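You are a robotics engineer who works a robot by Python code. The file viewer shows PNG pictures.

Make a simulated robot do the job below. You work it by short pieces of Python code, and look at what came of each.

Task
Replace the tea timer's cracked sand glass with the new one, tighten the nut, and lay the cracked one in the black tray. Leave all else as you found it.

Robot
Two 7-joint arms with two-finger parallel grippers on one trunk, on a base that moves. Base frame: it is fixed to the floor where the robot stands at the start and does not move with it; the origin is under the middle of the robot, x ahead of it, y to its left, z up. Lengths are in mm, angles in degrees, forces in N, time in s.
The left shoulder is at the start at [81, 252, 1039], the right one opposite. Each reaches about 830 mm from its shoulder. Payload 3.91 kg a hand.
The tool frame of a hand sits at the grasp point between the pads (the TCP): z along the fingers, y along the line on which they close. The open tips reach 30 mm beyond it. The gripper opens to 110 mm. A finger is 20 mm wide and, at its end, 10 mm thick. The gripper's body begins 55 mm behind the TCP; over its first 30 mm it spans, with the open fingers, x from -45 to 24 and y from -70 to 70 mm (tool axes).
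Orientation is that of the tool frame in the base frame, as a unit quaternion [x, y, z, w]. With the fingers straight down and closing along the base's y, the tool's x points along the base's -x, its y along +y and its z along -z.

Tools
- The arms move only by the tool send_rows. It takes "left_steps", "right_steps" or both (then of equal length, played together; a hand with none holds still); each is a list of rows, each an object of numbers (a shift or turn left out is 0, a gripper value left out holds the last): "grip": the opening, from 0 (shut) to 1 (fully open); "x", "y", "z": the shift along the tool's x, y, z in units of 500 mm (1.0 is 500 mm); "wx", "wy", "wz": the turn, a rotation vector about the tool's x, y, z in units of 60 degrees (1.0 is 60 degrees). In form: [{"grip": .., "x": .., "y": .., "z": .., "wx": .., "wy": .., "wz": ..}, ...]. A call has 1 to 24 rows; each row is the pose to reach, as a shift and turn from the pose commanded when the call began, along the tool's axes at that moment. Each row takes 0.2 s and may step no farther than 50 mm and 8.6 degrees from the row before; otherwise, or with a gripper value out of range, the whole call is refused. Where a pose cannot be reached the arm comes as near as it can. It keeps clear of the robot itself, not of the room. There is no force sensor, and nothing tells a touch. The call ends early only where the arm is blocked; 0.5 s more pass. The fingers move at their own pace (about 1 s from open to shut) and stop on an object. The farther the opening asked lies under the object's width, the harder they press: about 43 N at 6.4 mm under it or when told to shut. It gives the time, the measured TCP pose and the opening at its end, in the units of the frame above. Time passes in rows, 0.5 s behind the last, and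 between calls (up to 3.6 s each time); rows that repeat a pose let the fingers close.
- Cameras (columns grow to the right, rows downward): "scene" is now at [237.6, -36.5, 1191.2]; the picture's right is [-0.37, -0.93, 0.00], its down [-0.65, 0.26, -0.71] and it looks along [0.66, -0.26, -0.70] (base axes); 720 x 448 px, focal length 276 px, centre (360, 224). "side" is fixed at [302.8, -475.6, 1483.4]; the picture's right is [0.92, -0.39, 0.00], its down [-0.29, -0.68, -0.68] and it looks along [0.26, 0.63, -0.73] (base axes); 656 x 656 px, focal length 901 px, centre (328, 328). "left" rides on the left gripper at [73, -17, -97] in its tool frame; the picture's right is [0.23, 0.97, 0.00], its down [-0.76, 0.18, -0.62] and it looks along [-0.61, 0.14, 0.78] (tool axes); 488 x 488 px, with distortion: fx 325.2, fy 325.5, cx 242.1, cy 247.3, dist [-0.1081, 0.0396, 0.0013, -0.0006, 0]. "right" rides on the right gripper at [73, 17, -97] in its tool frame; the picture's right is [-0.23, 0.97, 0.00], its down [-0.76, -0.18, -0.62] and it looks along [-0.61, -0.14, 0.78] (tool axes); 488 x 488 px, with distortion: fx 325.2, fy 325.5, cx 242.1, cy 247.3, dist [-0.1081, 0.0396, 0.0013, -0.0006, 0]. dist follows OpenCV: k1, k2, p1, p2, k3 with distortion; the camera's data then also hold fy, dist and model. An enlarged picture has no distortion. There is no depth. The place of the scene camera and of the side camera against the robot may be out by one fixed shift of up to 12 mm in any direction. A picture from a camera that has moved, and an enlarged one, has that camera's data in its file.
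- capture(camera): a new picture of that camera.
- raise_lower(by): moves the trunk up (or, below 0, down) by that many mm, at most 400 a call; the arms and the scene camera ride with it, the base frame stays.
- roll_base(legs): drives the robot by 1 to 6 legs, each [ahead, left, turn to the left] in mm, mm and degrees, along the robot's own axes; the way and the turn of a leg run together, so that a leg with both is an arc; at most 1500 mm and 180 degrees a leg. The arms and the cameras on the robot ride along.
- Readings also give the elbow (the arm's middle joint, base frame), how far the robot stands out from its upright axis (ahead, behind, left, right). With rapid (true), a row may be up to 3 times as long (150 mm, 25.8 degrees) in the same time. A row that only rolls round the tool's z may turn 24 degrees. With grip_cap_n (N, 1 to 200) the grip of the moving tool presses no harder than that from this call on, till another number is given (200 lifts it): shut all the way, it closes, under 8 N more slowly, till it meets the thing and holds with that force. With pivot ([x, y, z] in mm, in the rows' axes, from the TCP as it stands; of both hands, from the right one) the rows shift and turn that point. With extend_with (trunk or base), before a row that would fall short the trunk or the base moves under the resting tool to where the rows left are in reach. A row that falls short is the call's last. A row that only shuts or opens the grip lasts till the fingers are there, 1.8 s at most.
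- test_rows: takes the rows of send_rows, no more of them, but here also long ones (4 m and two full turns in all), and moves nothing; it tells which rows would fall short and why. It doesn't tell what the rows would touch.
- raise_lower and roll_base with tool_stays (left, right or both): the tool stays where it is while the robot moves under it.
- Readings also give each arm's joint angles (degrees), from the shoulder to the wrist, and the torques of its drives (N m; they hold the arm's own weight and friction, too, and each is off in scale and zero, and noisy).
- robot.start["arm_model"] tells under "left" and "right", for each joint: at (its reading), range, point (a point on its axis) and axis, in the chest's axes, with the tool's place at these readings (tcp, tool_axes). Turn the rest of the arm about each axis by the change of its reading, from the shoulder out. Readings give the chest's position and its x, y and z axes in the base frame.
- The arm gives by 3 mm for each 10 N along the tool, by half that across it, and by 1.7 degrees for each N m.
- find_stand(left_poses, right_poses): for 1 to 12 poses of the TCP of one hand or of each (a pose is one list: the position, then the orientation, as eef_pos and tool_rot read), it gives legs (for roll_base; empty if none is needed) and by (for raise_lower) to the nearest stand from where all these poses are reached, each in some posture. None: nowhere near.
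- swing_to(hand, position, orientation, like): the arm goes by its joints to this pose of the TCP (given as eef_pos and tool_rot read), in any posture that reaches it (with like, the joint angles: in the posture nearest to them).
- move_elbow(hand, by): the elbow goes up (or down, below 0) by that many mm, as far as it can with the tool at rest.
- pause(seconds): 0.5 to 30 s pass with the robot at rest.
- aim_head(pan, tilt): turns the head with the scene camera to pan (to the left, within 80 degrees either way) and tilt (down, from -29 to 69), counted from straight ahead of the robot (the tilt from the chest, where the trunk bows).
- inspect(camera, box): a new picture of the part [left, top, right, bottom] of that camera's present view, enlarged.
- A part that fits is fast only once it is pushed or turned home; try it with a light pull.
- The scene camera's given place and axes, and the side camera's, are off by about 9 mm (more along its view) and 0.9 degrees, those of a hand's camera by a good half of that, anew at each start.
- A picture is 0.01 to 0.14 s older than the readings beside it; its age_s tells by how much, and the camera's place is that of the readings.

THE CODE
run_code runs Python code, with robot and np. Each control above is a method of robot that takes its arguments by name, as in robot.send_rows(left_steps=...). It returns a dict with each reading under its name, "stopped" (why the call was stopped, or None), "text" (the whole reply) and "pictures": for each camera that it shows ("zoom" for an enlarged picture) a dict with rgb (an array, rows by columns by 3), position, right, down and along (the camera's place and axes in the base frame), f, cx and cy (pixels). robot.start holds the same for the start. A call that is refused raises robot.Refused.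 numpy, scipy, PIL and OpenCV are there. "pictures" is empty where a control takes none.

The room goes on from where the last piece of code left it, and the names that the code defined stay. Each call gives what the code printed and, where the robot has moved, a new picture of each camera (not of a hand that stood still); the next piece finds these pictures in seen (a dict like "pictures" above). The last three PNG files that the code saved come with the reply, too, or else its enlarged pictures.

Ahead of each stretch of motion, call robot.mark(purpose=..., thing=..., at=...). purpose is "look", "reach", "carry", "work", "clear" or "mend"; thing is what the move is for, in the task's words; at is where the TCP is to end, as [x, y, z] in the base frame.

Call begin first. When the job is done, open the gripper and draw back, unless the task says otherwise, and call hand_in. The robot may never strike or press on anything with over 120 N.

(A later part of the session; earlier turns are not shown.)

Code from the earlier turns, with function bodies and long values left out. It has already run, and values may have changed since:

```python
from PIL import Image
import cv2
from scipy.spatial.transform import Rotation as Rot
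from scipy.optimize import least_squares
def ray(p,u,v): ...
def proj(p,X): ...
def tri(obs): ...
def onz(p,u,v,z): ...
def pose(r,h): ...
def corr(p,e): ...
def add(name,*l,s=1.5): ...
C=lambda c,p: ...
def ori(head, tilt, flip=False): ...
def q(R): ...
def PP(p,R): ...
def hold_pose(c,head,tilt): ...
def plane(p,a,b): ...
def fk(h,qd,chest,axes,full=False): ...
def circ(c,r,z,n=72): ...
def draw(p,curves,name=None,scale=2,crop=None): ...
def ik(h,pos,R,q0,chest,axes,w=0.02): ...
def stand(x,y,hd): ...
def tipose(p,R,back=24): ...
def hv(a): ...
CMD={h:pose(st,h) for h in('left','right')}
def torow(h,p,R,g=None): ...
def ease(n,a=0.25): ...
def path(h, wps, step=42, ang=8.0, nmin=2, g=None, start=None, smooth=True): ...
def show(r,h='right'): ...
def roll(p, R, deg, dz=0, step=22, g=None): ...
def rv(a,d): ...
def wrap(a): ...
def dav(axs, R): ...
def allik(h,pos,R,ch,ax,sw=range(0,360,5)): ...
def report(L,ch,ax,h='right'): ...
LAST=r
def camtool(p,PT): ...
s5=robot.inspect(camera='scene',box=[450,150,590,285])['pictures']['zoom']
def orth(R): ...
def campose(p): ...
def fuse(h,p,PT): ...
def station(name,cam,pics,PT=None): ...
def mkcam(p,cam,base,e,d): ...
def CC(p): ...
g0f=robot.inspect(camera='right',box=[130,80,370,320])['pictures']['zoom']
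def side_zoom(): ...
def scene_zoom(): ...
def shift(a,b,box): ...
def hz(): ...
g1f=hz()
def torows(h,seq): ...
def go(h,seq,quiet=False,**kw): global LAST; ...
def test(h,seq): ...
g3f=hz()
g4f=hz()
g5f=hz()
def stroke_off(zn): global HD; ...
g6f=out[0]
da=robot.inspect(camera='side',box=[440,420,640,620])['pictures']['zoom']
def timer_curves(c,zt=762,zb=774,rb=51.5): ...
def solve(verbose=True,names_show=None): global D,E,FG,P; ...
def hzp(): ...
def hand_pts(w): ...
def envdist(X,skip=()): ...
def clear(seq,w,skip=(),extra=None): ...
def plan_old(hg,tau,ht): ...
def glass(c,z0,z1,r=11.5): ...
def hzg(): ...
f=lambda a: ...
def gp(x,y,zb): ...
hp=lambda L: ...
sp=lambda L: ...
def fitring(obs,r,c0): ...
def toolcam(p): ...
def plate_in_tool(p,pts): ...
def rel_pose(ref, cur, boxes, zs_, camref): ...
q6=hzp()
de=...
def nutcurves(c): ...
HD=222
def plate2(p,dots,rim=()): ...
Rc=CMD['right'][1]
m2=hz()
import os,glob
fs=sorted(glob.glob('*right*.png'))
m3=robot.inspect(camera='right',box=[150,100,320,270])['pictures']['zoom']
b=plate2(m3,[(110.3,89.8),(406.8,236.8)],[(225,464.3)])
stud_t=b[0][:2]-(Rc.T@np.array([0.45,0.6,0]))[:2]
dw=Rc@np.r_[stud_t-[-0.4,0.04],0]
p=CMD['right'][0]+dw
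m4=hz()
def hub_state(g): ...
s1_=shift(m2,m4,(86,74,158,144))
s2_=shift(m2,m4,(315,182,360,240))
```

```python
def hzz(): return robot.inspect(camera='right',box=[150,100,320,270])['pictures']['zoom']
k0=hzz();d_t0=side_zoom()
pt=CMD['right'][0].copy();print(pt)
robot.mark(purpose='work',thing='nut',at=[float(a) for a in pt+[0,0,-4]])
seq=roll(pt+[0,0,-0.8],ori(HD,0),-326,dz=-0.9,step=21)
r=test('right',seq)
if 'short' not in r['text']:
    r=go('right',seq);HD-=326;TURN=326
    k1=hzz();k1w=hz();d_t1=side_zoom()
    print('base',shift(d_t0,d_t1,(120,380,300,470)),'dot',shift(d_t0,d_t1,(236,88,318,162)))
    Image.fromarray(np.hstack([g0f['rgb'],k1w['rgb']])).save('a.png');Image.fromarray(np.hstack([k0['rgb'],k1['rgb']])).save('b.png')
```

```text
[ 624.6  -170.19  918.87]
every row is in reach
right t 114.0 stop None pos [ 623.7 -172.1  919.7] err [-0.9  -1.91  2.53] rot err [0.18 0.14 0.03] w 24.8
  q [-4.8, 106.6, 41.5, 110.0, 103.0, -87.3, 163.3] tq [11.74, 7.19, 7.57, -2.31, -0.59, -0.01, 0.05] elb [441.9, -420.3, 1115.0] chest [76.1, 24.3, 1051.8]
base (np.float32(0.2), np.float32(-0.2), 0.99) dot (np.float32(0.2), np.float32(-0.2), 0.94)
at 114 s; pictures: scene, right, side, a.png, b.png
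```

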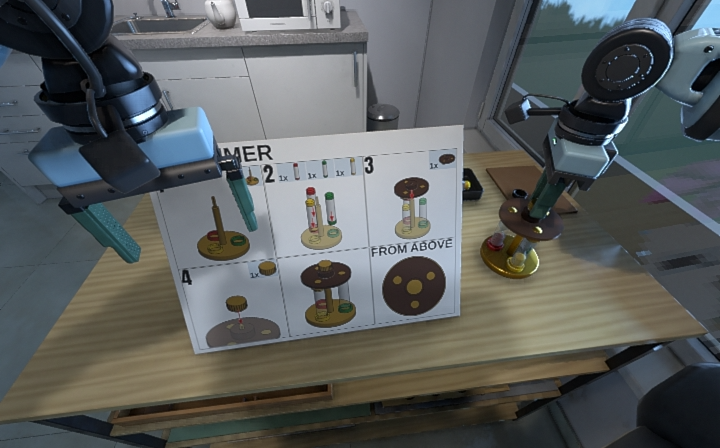

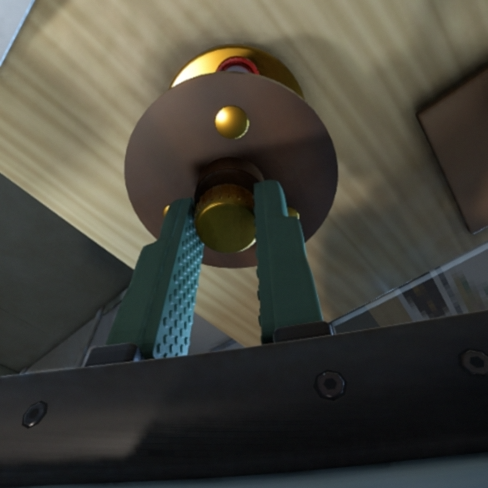

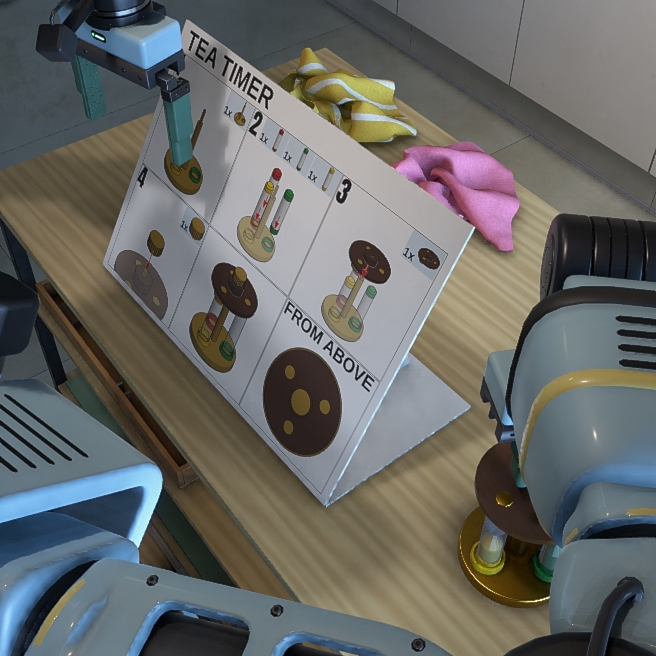

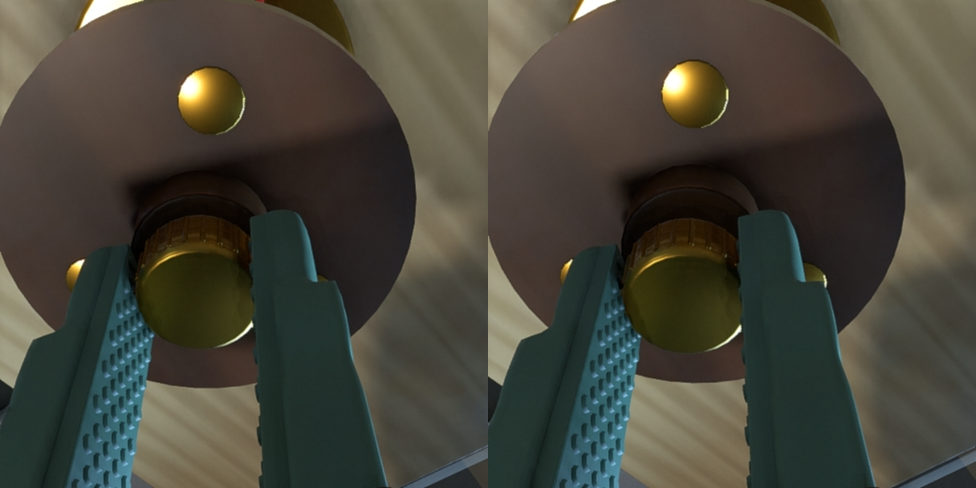

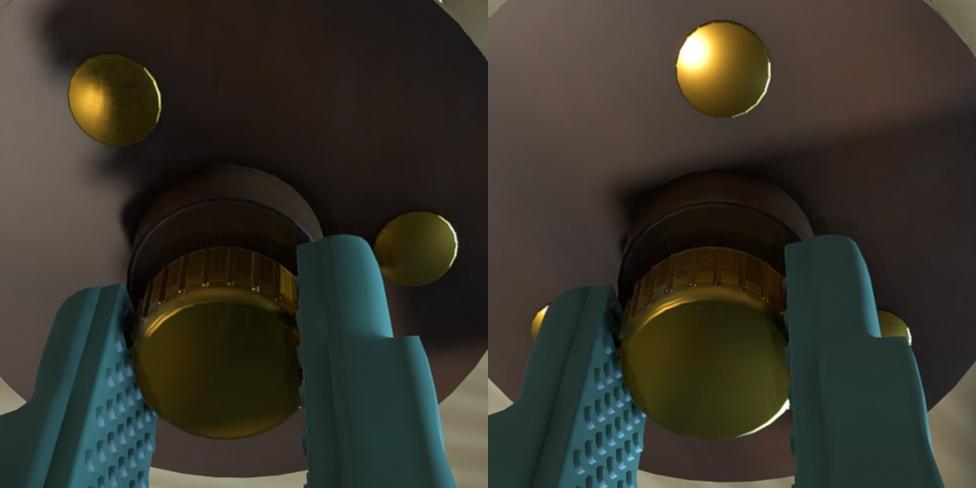

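```python
def windback(p):
    global HD
    seq=[(p,ori(HD,0),None),(p,ori(HD,0),0.33)]+roll(p,ori(HD,0),326,step=23.5);HD+=326
    r=go('right',seq);g=hzz()
    n=shift(k0,g,(175,262,270,330));n2_=shift(k0,g,(175,400,270,445));hb=shift(k0,g,(175,155,280,222));rim=shift(k0,g,(455,330,487,410))
    print('nut',n,n2_,'hub',hb);return g,n,hb
pw=np.array([624.4,-170.9,918.0])
k2,n_,hb_=windback(pw)
Image.fromarray(np.hstack([k0['rgb'],k2['rgb']])).save('a.png')
c=toolcam(k0);
for nm,X in(('nutrib',[13,0,22]),('nutfar',[-12,0,18]),('hub',[16,0,42])):
    X=np.array(X,float);print(nm,proj(c,X)[0],[proj(c,X+e)[0]-proj(c,X)[0] for e in np.eye(3)])
```

```text
right t 118.0 stop None pos [ 623.5 -172.3  918.6] err [-0.9 -1.4  0.6] rot err [-0.21 -0.08  0.31] w 36.6
  q [-15.4, 104.2, 54.6, 109.9, 100.2, -91.4, -162.0] tq [12.66, 5.94, 8.42, -0.9, -0.07, -0.05, 0.07] elb [444.5, -422.6, 1096.3] chest [76.6, 24.0, 1052.0]
nut (np.float32(-11.1), np.float32(4.1), 0.81) (np.float32(-8.2), np.float32(3.4), 0.98) hub (np.float32(-8.2), np.float32(5.2), 0.97)
nutrib [199.68 272.41] [array([-2.03, -6.41]), array([ 7.1 , -1.51]), array([ 0.43, -3.56])]
nutfar [244.21 430.93] [array([-1.65, -5.13]), array([ 6.52, -1.21]), array([ 0.14, -4.17])]
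hub [202.04 190.79] [array([-1.81, -6.12]), array([ 6.38, -1.44]), array([ 0.37, -2.74])]
at 118 s; pictures: scene, right, side, a.png
```

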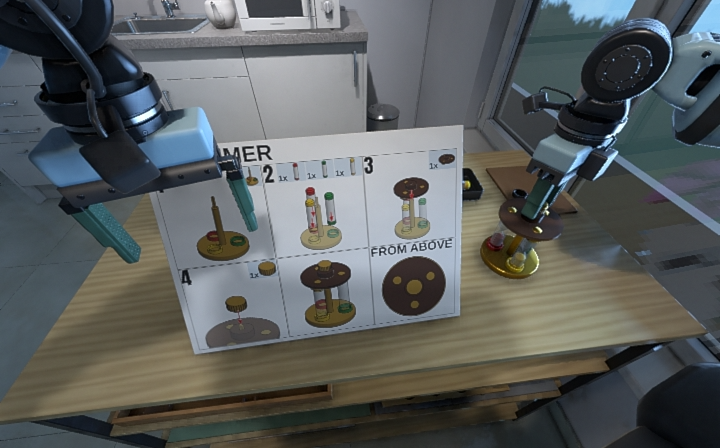

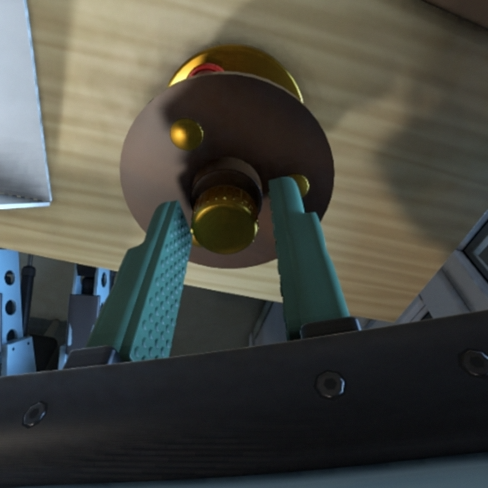

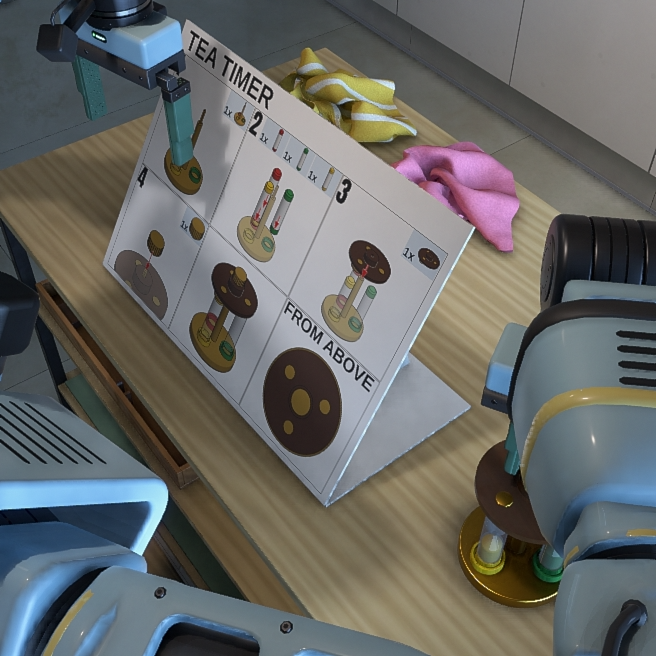

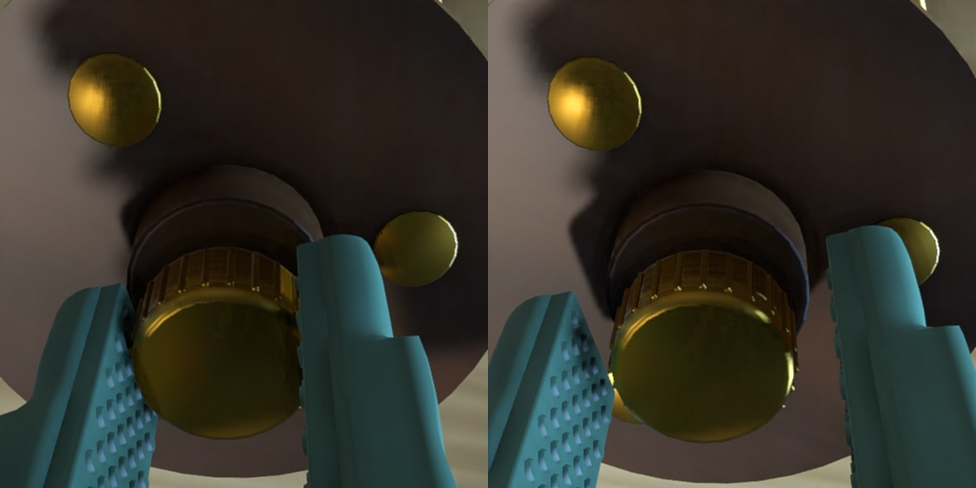

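```python
def screw(p,deg=326,press=1.2):
    global HD,TURN
    robot.mark(purpose='work',thing='nut',at=[float(a) for a in p+[0,0,-deg/360]])
    seq=[(p,ori(HD,0),None),(p,ori(HD,0),0.0)]+roll(p+[0,0,-press],ori(HD,0),-deg,dz=-deg/360,step=21)
    r=go('right',seq);HD-=deg;TURN+=deg
    d=side_zoom();b=shift(d_t0,d,(120,380,300,470));print('turned',TURN,'base',b);return b
pw=pw+Rc@np.array([-0.1,-1.3,0])
b_=screw(pw)
if abs(b_[0])+abs(b_[1])<4:
    k3,n_,hb_=windback(pw+[0,0,-0.9]);pw=pw+[0,0,-0.9]+Rc@np.array([0,np.clip(hb_[0]/6.4,-1,1),0])
    b_=screw(pw)
    k3e=hz()
    if abs(b_[0])+abs(b_[1])<4:
        k4,n_,hb_=windback(pw+[0,0,-0.9]);pw=pw+[0,0,-0.9];k4w=hz()
Image.fromarray(np.hstack([k2['rgb'],k3['rgb'],k4['rgb']])).save('a.png');Image.fromarray(np.hstack([g0f['rgb'],k1w['rgb'],k3e['rgb']])).save('b.png')
```

```text
right t 122.3 stop None pos [ 623.4 -171.3  919.1] err [-0.06 -1.3   3.21] rot err [-0.09 -0.07  0.19] w 24.6
  q [-5.0, 106.6, 41.7, 110.2, 102.7, -87.5, 163.5] tq [10.97, 6.71, 7.27, -0.84, 0.02, 0.26, 0.01] elb [442.0, -422.2, 1116.3] chest [76.3, 24.0, 1051.7]
turned 652 base (np.float32(0.1), np.float32(-0.3), 0.99)
right t 126.2 stop None pos [ 622.3 -170.   917.6] err [-1.16  0.    0.5 ] rot err [-0.32 -0.12  0.09] w 36.6
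  q [-12.6, 104.7, 51.6, 110.3, 100.8, -90.8, -161.6] tq [12.46, 5.98, 8.12, -0.81, -0.05, 0.0, 0.0] elb [447.7, -422.6, 1097.7] chest [76.7, 23.4, 1049.2]
nut (np.float32(4.0), np.float32(2.9), 0.74) (np.float32(5.9), np.float32(2.9), 0.99) hub (np.float32(5.2), np.float32(6.2), 0.97)
right t 130.7 stop None pos [ 622.1 -172.5  916.7] err [-1.9  -1.9   1.71] rot err [-0.02 -0.16 -0.29] w 24.6
  q [-5.4, 106.2, 42.6, 110.3, 102.4, -87.8, 164.0] tq [10.37, 7.15, 7.72, -1.23, 0.02, 0.16, -0.1] elb [442.0, -421.8, 1110.0] chest [76.4, 23.3, 1049.7]
turned 978 base (np.float32(0.2), np.float32(-0.4), 0.99)
right t 134.7 stop None pos [ 623.8 -172.4  916. ] err [-0.2 -1.8 -0.2] rot err [-0.11 -0.04  0.2 ] w 36.7
  q [-12.3, 104.6, 51.2, 110.1, 100.8, -90.6, -162.0] tq [12.37, 6.79, 8.29, -1.19, 0.04, -0.07, -0.01] elb [445.3, -424.5, 1099.0] chest [76.6, 23.3, 1049.6]
nut (np.float32(-2.3), np.float32(0.3), 0.79) (np.float32(-5.6), np.float32(1.3), 0.98) hub (np.float32(-6.0), np.float32(8.6), 0.95)
at 135 s; pictures: scene, side, a.png, b.png
```

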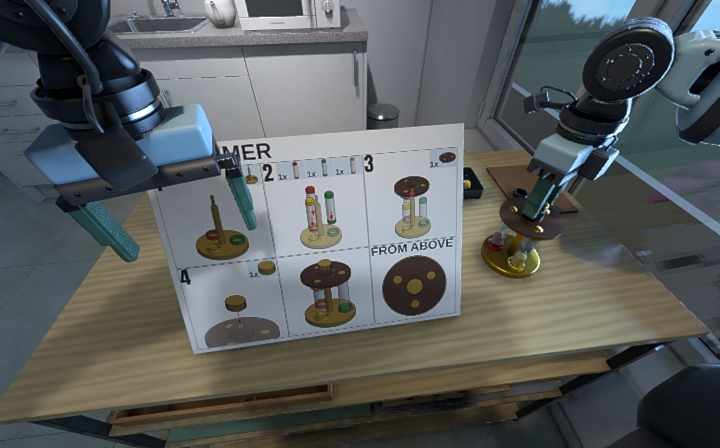

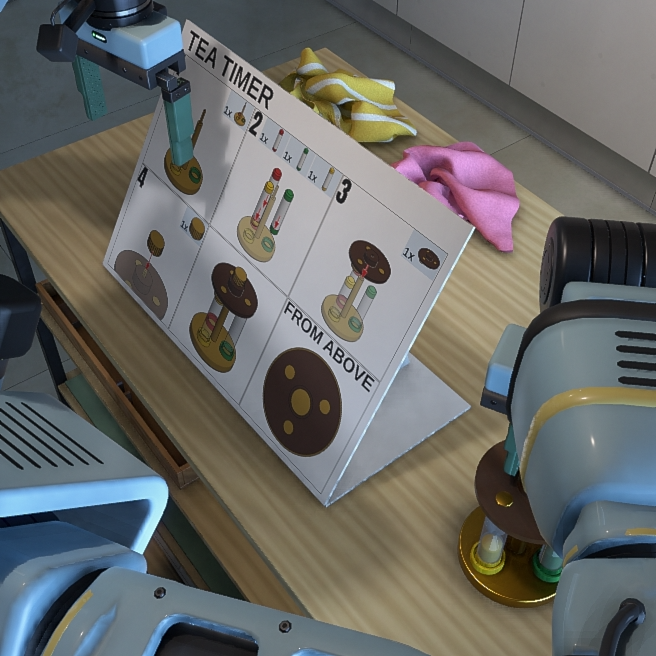

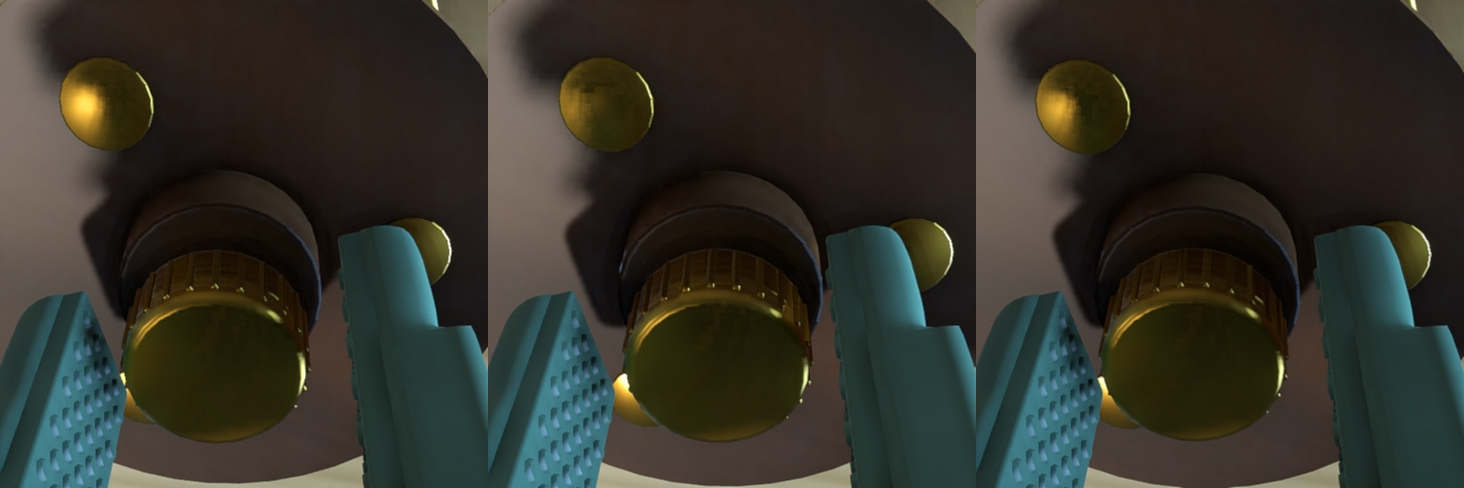

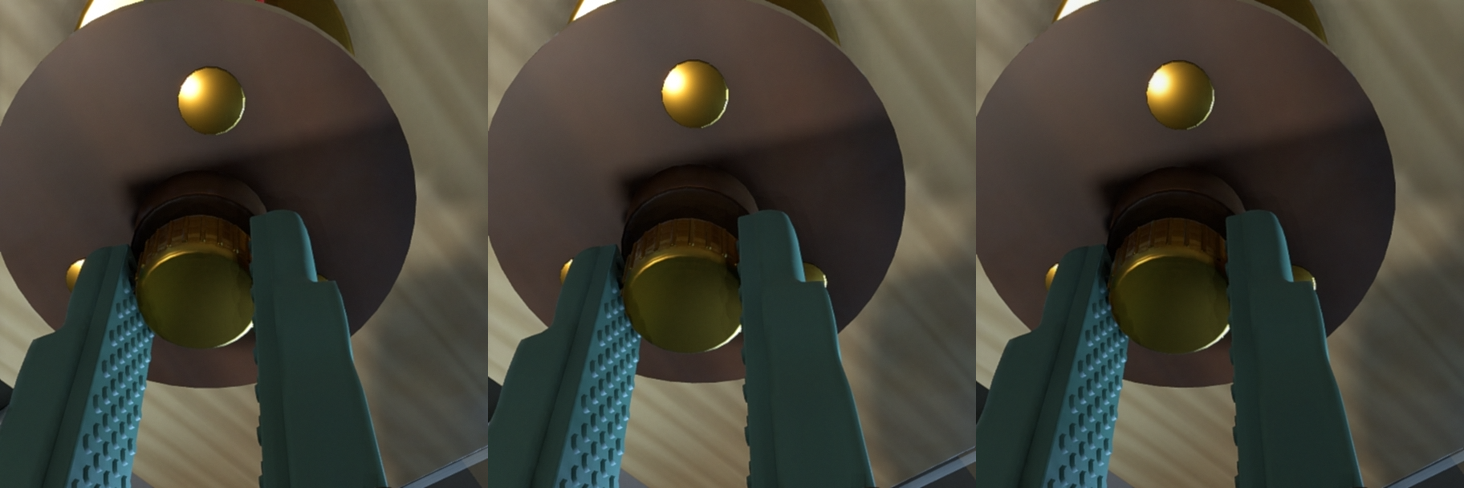

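```python
from scipy.ndimage import map_coordinates,gaussian_filter
def edges(pic,c,r,z,angs,w=5):
    cam=toolcam(pic);I=gaussian_filter(np.log(pic['rgb'].astype(float)+12),(0.8,0.8,0));out=[]
    for a in np.radians(angs):
        e=np.array([np.cos(a),np.sin(a),0]);X=np.r_[c[:2],z]+r*e;u=proj(cam,X)[0];tg_=proj(cam,X+0.1*np.array([-e[1],e[0],0]))[0]-u;tg_/=np.linalg.norm(tg_);n=np.array([tg_[1],-tg_[0]])
        s=np.arange(-w,w+.01,.25);pr=0
        if not(7<u[0]<480 and 7<u[1]<480):continue
        for k in(-2,-1,0,1,2):
            q_=u+np.outer(s,n)+k*tg_;pr=pr+np.stack([map_coordinates(I[...,ch],[q_[:,1],q_[:,0]],order=3,prefilter=False) for ch in range(3)],1)
        g=np.linalg.norm(np.gradient(pr,axis=0),axis=1);i=g.argmax()
        if 0<i<len(s)-1:out.append(u+n*(s[i]+.25*.5*(g[i-1]-g[i+1])/(g[i-1]-2*g[i]+g[i+1])))
    return np.array(out)
def fitc(pic,rings,x0):
    cam=toolcam(pic);x=np.array(x0,float)
    for w in(8,4,3):
        Ed=[edges(pic,x,r,x[2]+dz,an,w) for r,dz,an in rings]
        def f(y):
            return np.array([np.linalg.norm(onz(cam,u,v,y[2]+dz)[:2]-y[:2])-r for (r,dz,an),ed in zip(rings,Ed) for u,v in ed])
        s=least_squares(f,x,loss='soft_l1',f_scale=0.1);x=s.x
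    return x,np.median(np.abs(s.fun)),Ed
PLr=[(49.4,0,np.r_[45:100:3,170:190:2,-100:-45:3])];NTr=[(12.3,0.8,np.r_[145:215:4]),(12.4,15,np.r_[-35:36:4])]
ims=[]
for nm,pic in(('g3 .9',g3f),('g4 1.8',g4f),('g5 2.7',g5f),('g6',g6f),('m4',m4),('k4',k4w)):
    z0={'g6':53.3,'g5 2.7':50,'m4':49}.get(nm,47)
    pl,e1_,Ed=fitc(pic,PLr,[0.3,0,z0]);nu,e2_,Ed2=fitc(pic,NTr,[0,0,18.5])
    print(nm,'plate',pl,round(e1_,2),'nut',nu,round(e2_,2),'h',round(pl[2]-nu[2],2),'dx',round(pl[0]-nu[0],2))
    if nm in('g3 .9','k4'):
        im=cv2.resize(pic['rgb'],None,fx=2,fy=2)
        for ed in Ed+Ed2:
            for u in ed:cv2.circle(im,(int(u[0]*2+.5),int(u[1]*2+.5)),1,(0,255,255),-1)
        ims.append(im)
Image.fromarray(np.hstack(ims)).save('a.png')
```

```text
g3 .9 plate [ 0.29 -0.05 47.45] 0.04 nut [-0.67 -0.42 18.35] 0.03 h 29.1 dx 0.96
g4 1.8 plate [-0.35  0.04 48.07] 0.03 nut [-1.   -0.41 18.15] 0.04 h 29.92 dx 0.65
g5 2.7 plate [ 0.74  0.11 49.85] 0.04 nut [-0.1  -0.4  18.85] 0.04 h 31.0 dx 0.84
g6 plate [ 0.22 -0.16 52.82] 0.03 nut [-0.45 -0.36 17.66] 0.05 h 35.16 dx 0.66
m4 plate [ 1.23  0.06 48.94] 0.03 nut [-0.62 -0.41 16.83] 0.04 h 32.11 dx 1.85
k4 plate [ 1.31 -0.84 45.94] 0.02 nut [-0.48 -1.32 16.62] 0.05 h 29.33 dx 1.8
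at 135 s; pictures: a.png
```

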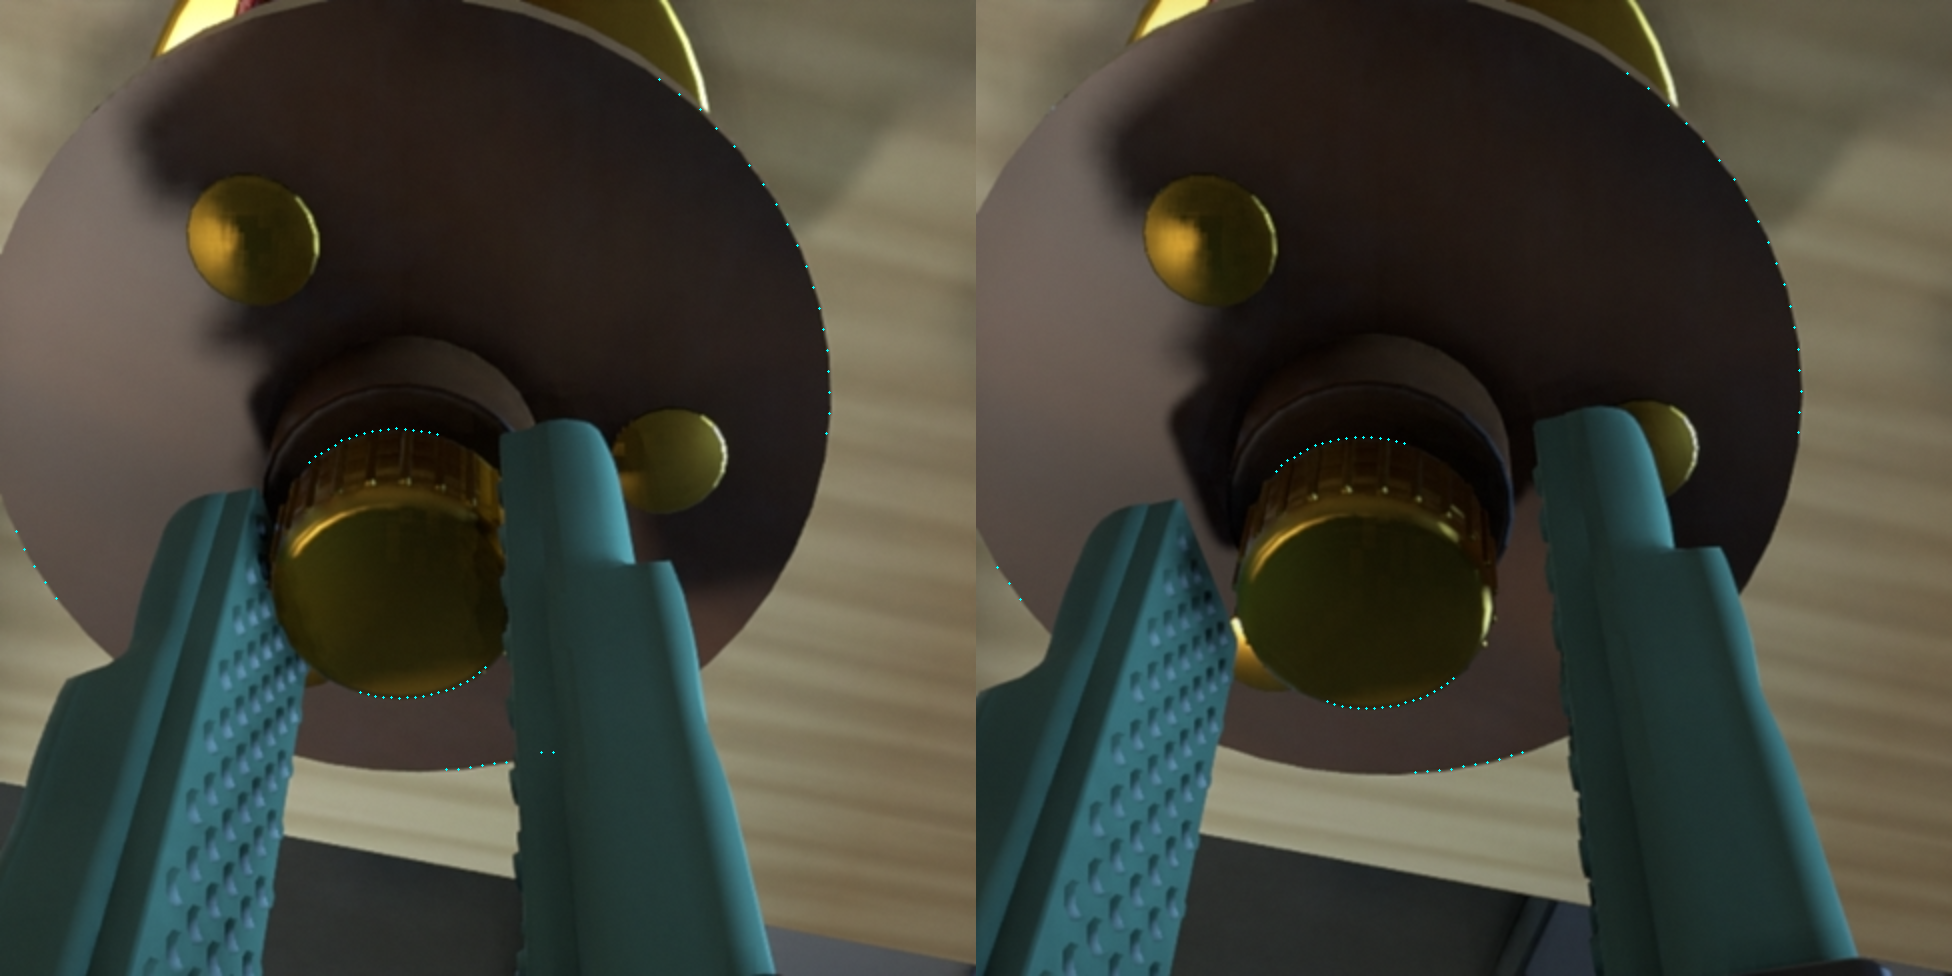

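```python
pw=pw+Rc@np.array([0.1,-0.7,0])
b_=screw(pw)
def hmeas(pic,z0=46):
    pl,e1_,Ed=fitc(pic,PLr,[0.8,0,z0]);nu,e2_,Ed2=fitc(pic,NTr,[-0.5,0,17.5]);print('plate',pl,round(e1_,2),'nut',nu,round(e2_,2),'h',round(pl[2]-nu[2],2),'dx',round(pl[0]-nu[0],2));return pl,nu
k5e=hz();hmeas(k5e);hmeas(g0f);hmeas(g1f);hmeas(k3e);hmeas(k1w,48)
Image.fromarray(np.hstack([g0f['rgb'],k5e['rgb']])).save('a.png')
```

```text
right t 139.0 stop None pos [ 622.9 -172.4  916.8] err [-0.71 -2.38  2.71] rot err [-0.02 -0.16 -0.06] w 25.0
  q [-7.4, 105.9, 44.1, 110.3, 101.8, -87.8, 163.8] tq [10.96, 7.14, 7.19, -0.62, 0.13, 0.03, 0.02] elb [443.2, -422.3, 1114.3] chest [76.6, 22.7, 1052.3]
turned 1304 base (np.float32(0.2), np.float32(-0.4), 0.99)
plate [ 1.27  0.57 45.08] 0.03 nut [-0.56 -0.55 17.27] 0.05 h 27.81 dx 1.83
plate [ 0.21 -0.02 46.56] 0.03 nut [-0.93 -0.45 18.95] 0.06 h 27.61 dx 1.14
plate [ 0.25  0.   46.54] 0.03 nut [-0.4  -0.06 17.63] 0.02 h 28.91 dx 0.66
plate [ 1.49  0.55 45.3 ] 0.03 nut [-0.54 -0.8  17.  ] 0.04 h 28.29 dx 2.03
plate [ 0.69  0.71 48.05] 0.03 nut [-1.1  -0.85 17.88] 0.03 h 30.17 dx 1.79
at 139 s; pictures: scene, right, side, a.png
```

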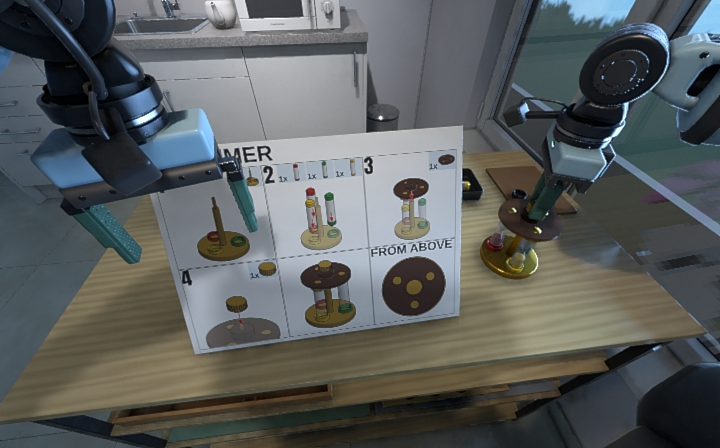

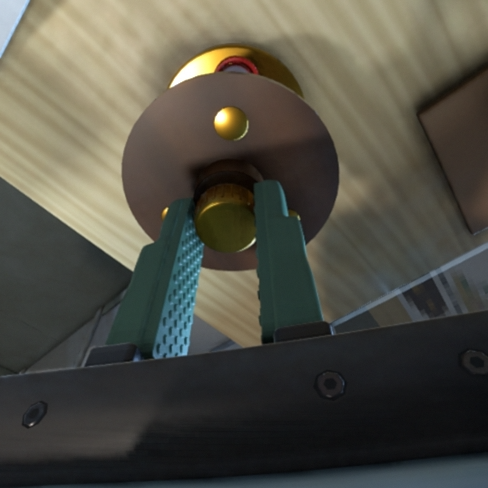

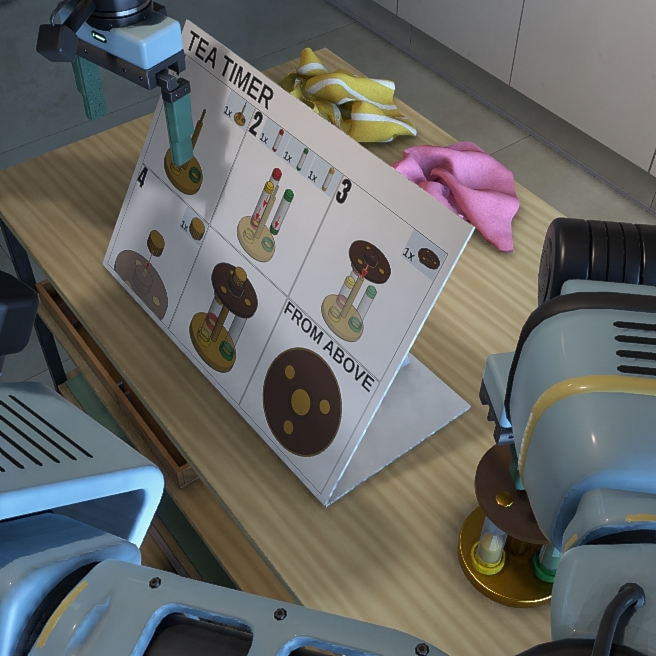

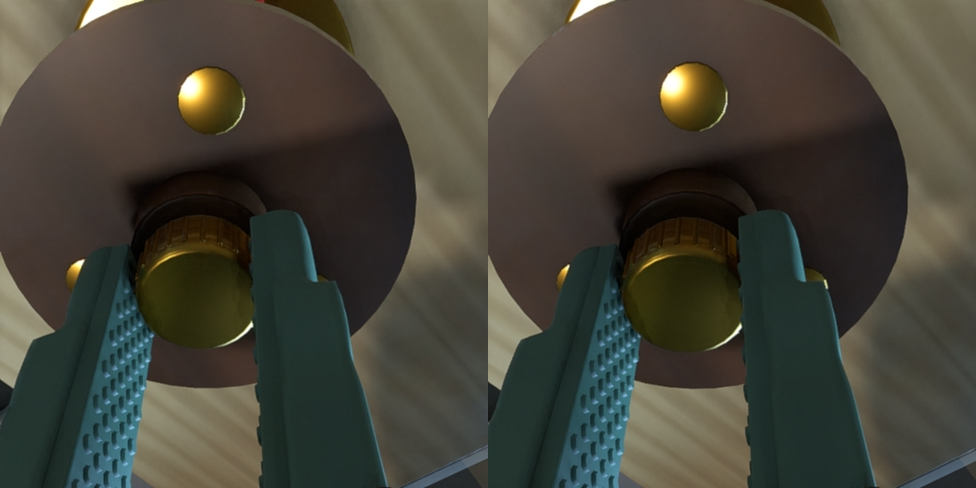

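```python
p=pw+[0,0,-0.9]
seq=[(p,ori(HD,0),None),(p,ori(HD,0),0.33)]+roll(p,ori(HD,0),215,step=23.5);HD+=215
r=go('right',seq);k6=hz();pl,nu=hmeas(k6)
Rh=ori(HD,0);pf=p+Rh@np.array([np.clip(nu[0]+0.55,-1,1),np.clip(nu[1]+0.42,-1.5,1.5),0]);print(pf)
robot.mark(purpose='work',thing='nut',at=[float(a) for a in pf+[0,0,-0.4]])
pp_=pf+[0,0,-2.5]
seq=[(pf,Rh,None),(pf,Rh,0.0)]+roll(pp_,Rh,-45,step=18)
r=go('right',seq);HD-=45;TURN+=45
def state():
    d=side_zoom();b=shift(d_t0,d,(120,380,300,470));g=hzz()
    er=np.degrees(Rot.from_matrix(pose(LAST,'right')[1]@CMD['right'][1].T).as_rotvec())[2]
    print('TURN',TURN,'base',b,'j7 tq',LAST['right_joint torques'][6],'yaw err',round(er,2),'w',LAST['right_width']);return b,g
b,g=state();GS=[g]
for k in range(7):
    if abs(b[0])+abs(b[1])>3 or abs(LAST['right_joint torques'][6])>0.25:break
    r=go('right',[(pp_,ori(HD-15,0),None)],quiet=True);HD-=15;TURN+=15
    b,g=state();GS.append(g)
Image.fromarray(np.vstack([x['rgb'][225:335,120:320] for x in GS])).resize((600,330*len(GS))).save('a.png')
```

```text
right t 142.1 stop None pos [ 622.9 -172.   916.9] err [-0.71 -1.98  1.6 ] rot err [-0.03  0.16  0.35] w 35.9
  q [-11.9, 104.8, 50.0, 110.2, 101.0, -89.8, -51.2] tq [12.03, 6.27, 8.13, -1.12, 0.0, -0.09, 0.08] elb [448.1, -421.9, 1103.3] chest [77.5, 23.2, 1051.4]
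plate [ 0.93 -0.76 45.14] 0.06 nut [-0.2  -0.48 17.52] 0.04 h 27.62 dx 1.13
[ 623.79 -170.32  915.3 ]
right t 143.9 stop None pos [ 623.1 -172.1  916.8] err [-0.69 -1.78  4.  ] rot err [0.1  0.06 0.17] w 24.4
  q [-9.5, 105.3, 47.8, 110.0, 101.7, -89.5, -6.4] tq [10.78, 6.77, 7.11, -1.53, -0.14, 0.37, 0.05] elb [445.5, -423.5, 1100.2] chest [76.4, 23.6, 1048.3]
TURN 1349 base (np.float32(0.2), np.float32(-0.4), 0.99) j7 tq 0.05 yaw err 0.17 w 24.4
TURN 1364 base (np.float32(0.2), np.float32(-0.5), 0.99) j7 tq 0.05 yaw err -0.07 w 24.4
TURN 1379 base (np.float32(0.2), np.float32(-0.5), 0.99) j7 tq 0.07 yaw err 0.0 w 24.4
TURN 1394 base (np.float32(0.2), np.float32(-0.5), 0.99) j7 tq 0.02 yaw err -0.13 w 24.4
TURN 1409 base (np.float32(0.0), np.float32(-0.5), 0.99) j7 tq 0.1 yaw err -0.16 w 24.4
TURN 1424 base (np.float32(0.0), np.float32(-0.5), 0.99) j7 tq 0.08 yaw err -0.18 w 24.4
TURN 1439 base (np.float32(0.0), np.float32(-0.5), 0.99) j7 tq 0.13 yaw err 0.21 w 24.4
TURN 1454 base (np.float32(-0.0), np.float32(-0.5), 0.99) j7 tq 0.26 yaw err 0.32 w 24.4
at 148 s; pictures: scene, right, side
```

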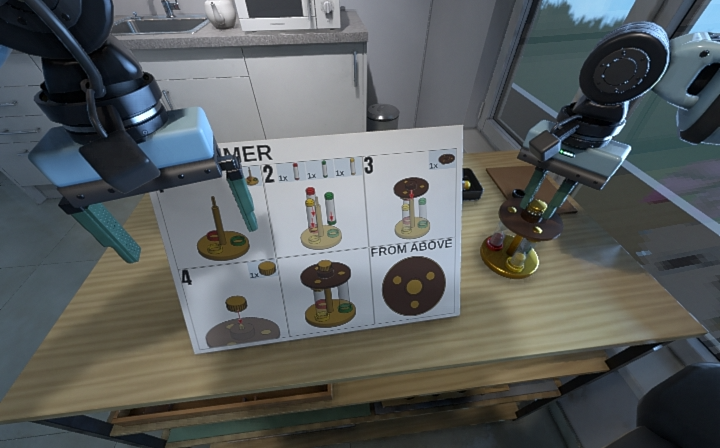

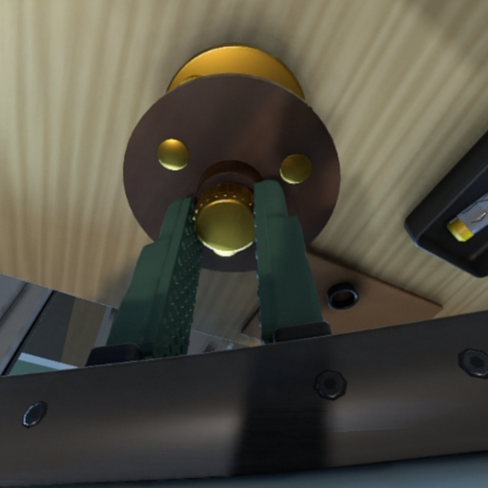

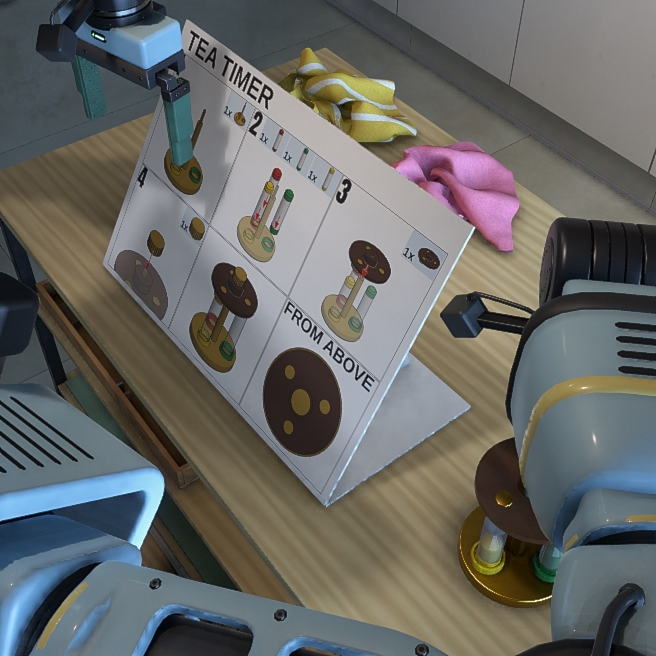

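```python
r=go('right',[(pp_,ori(HD-5,0),None),(pp_,ori(HD-10,0),None)]);HD-=10;TURN+=10
b,g=state();GS.append(g)
ims=[cv2.resize(x['rgb'][225:335,120:320],None,fx=3,fy=3,interpolation=cv2.INTER_CUBIC) for x in GS[-4:]]
Image.fromarray(np.vstack([np.hstack(ims[:2]),np.hstack(ims[2:])])).save('rib.png')
```

```text
right t 148.9 stop None pos [ 623.2 -172.6  916.5] err [-0.59 -2.28  3.7 ] rot err [0.05 0.1  0.23] w 24.4
  q [-8.2, 105.6, 45.7, 110.1, 101.8, -88.7, 108.4] tq [9.25, 6.04, 6.65, -0.7, 0.11, 0.28, 0.44] elb [443.3, -423.2, 1105.9] chest [76.4, 22.6, 1049.1]
TURN 1464 base (np.float32(-0.0), np.float32(-0.6), 0.99) j7 tq 0.44 yaw err 0.23 w 24.4
at 149 s; pictures: scene, right, side, rib.png
```

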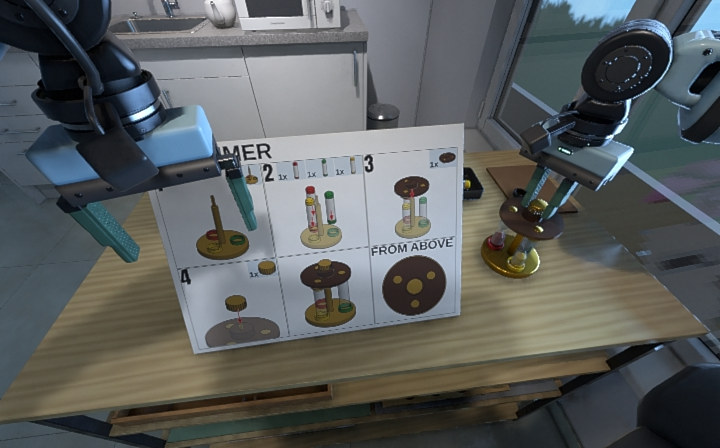

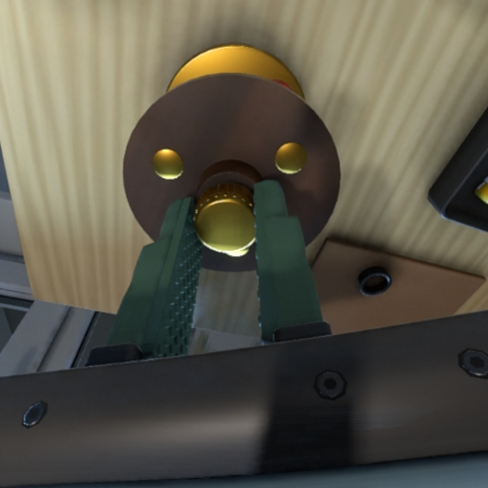

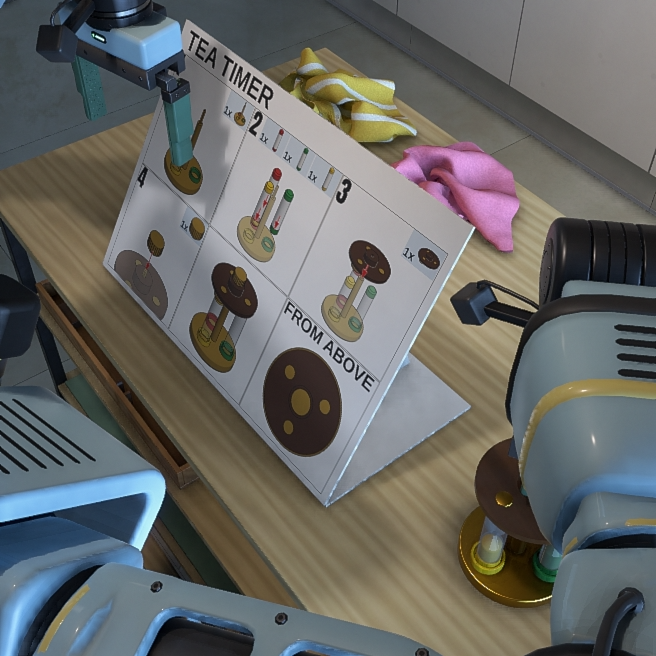

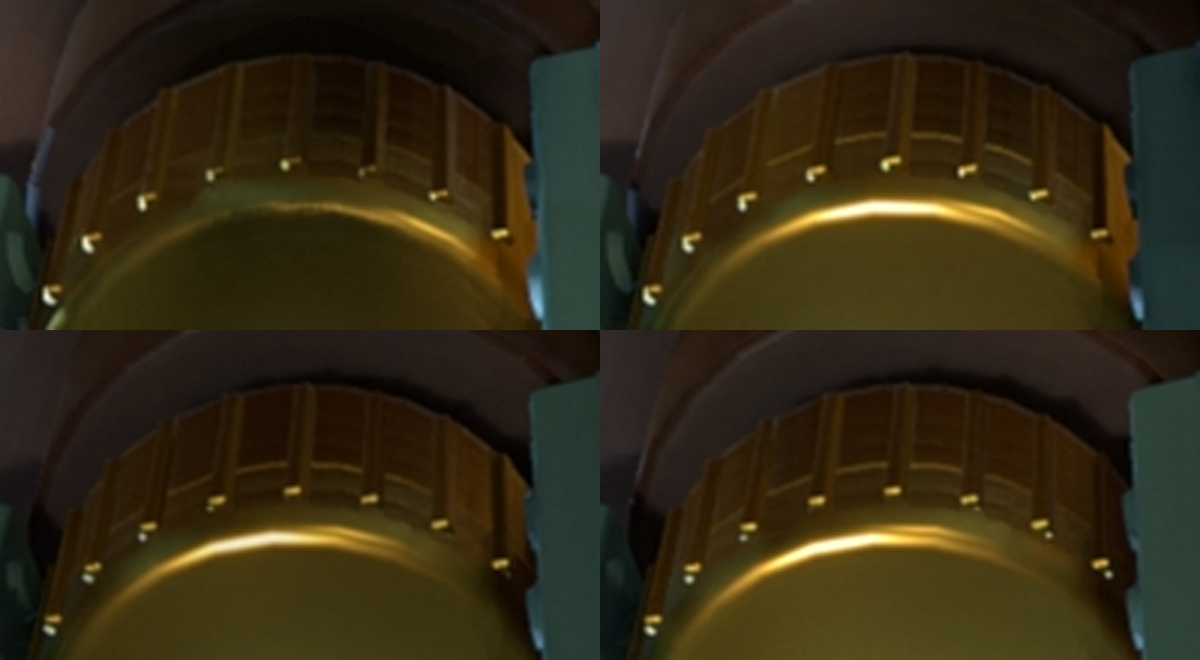

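```python
r=go('right',[(pp_,ori(HD-4,0),None),(pp_,ori(HD-8,0),None)]);HD-=8;TURN+=8
b,g=state();GS.append(g)
ims=[cv2.resize(x['rgb'][225:335,120:320],None,fx=3,fy=3,interpolation=cv2.INTER_CUBIC) for x in GS[-2:]]
Image.fromarray(np.vstack(ims)).save('rib2.png')
```

```text
right t 149.6 stop None pos [ 622.9 -172.4  916.4] err [-0.89 -2.08  3.6 ] rot err [-0.05 -0.1   0.54] w 24.5
  q [-7.7, 105.7, 45.1, 110.3, 101.8, -88.5, 116.1] tq [10.4, 6.3, 6.81, -1.08, 0.09, 0.1, 0.58] elb [440.5, -424.6, 1107.4] chest [76.4, 22.6, 1049.2]
TURN 1472 base (np.float32(-0.0), np.float32(-0.6), 0.99) j7 tq 0.58 yaw err 0.54 w 24.5
at 150 s; pictures: scene, right, side, rib2.png
```

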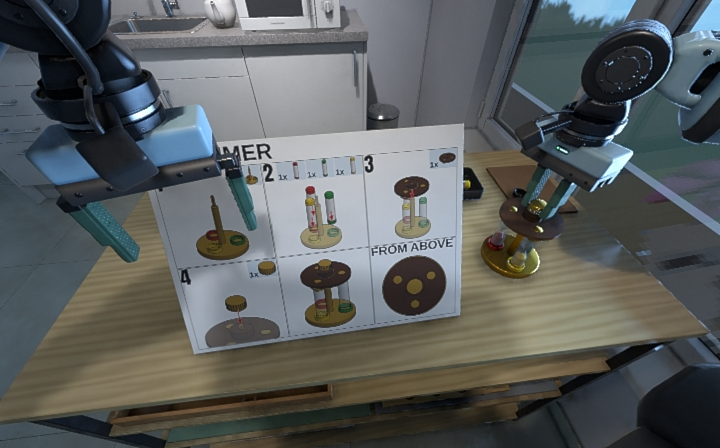

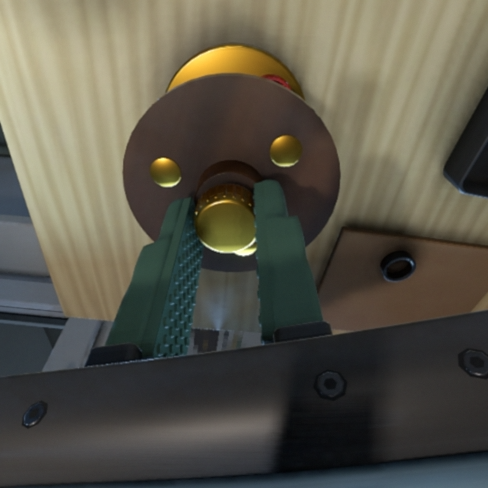

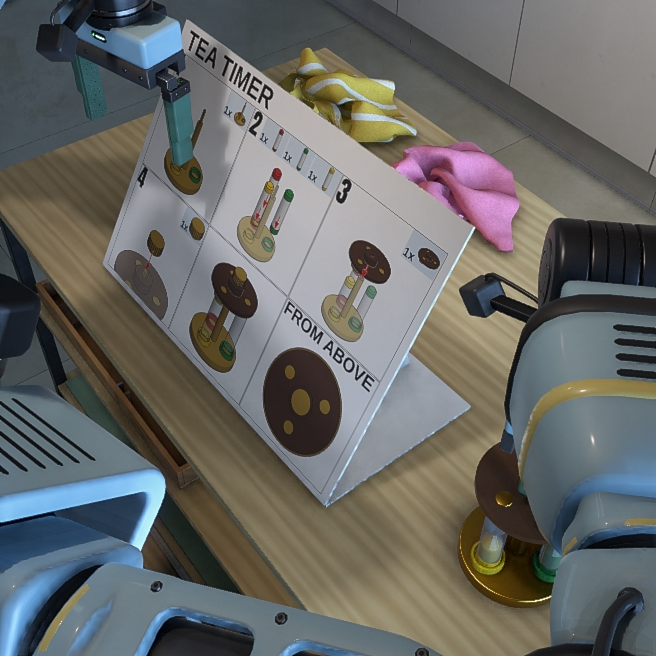

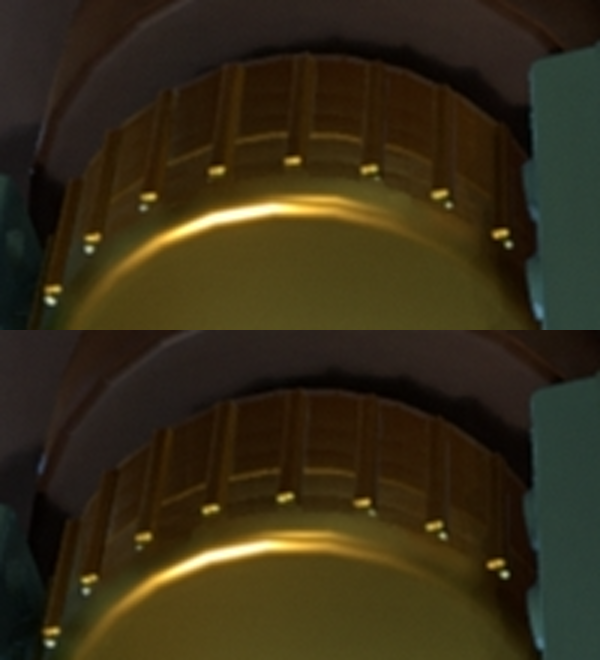

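```python
Rh=ori(HD,0);end=np.array([560,-305,985.])
robot.mark(purpose='clear',thing='nut',at=[float(a) for a in end])
seq=[(pf+[0,0,-0.5],Rh,None),(pf+[0,0,-0.5],Rh,0.45)]
s2=path('right',[(pf+[0,0,35],Rh),(pf+[-15,-35,60],ori(HD+10,0)),(end,ori(HD+45,0))],step=38,start=(pf,Rh))
seq+=[(a,b,0.45 if i<2 else 1.0) for i,(a,b,_) in enumerate(s2)]
r=test('right',seq)
if 'short' not in r['text']:
    r=go('right',seq)
    f1=robot.inspect(camera='scene',box=[450,150,590,285])['pictures']['zoom'];f2=robot.inspect(camera='side',box=[440,320,656,620])['pictures']['zoom']
    f3=robot.inspect(camera='scene',box=[470,185,590,280])['pictures']['zoom']
    Image.fromarray(np.hstack([s5['rgb'],f1['rgb']])).save('fa.png');Image.fromarray(f2['rgb']).save('fb.png');Image.fromarray(f3['rgb']).resize((1440,896)).save('fc.png')
```

```text
every row is in reach
right t 152.7 stop None pos [ 558.1 -306.4  985.5] err [-1.9 -1.4  0.5] rot err [-0.22  0.14 -0.06] w 109.8
  q [-37.7, 81.1, 98.6, 116.5, 100.1, -115.8, 60.6] tq [5.9, 3.89, 7.26, -0.71, 0.01, -0.07, 0.06] elb [354.9, -493.0, 1039.0] chest [75.6, 23.3, 1052.3]
at 153 s; pictures: scene, right, side, fa.png, fb.png, fc.png
```

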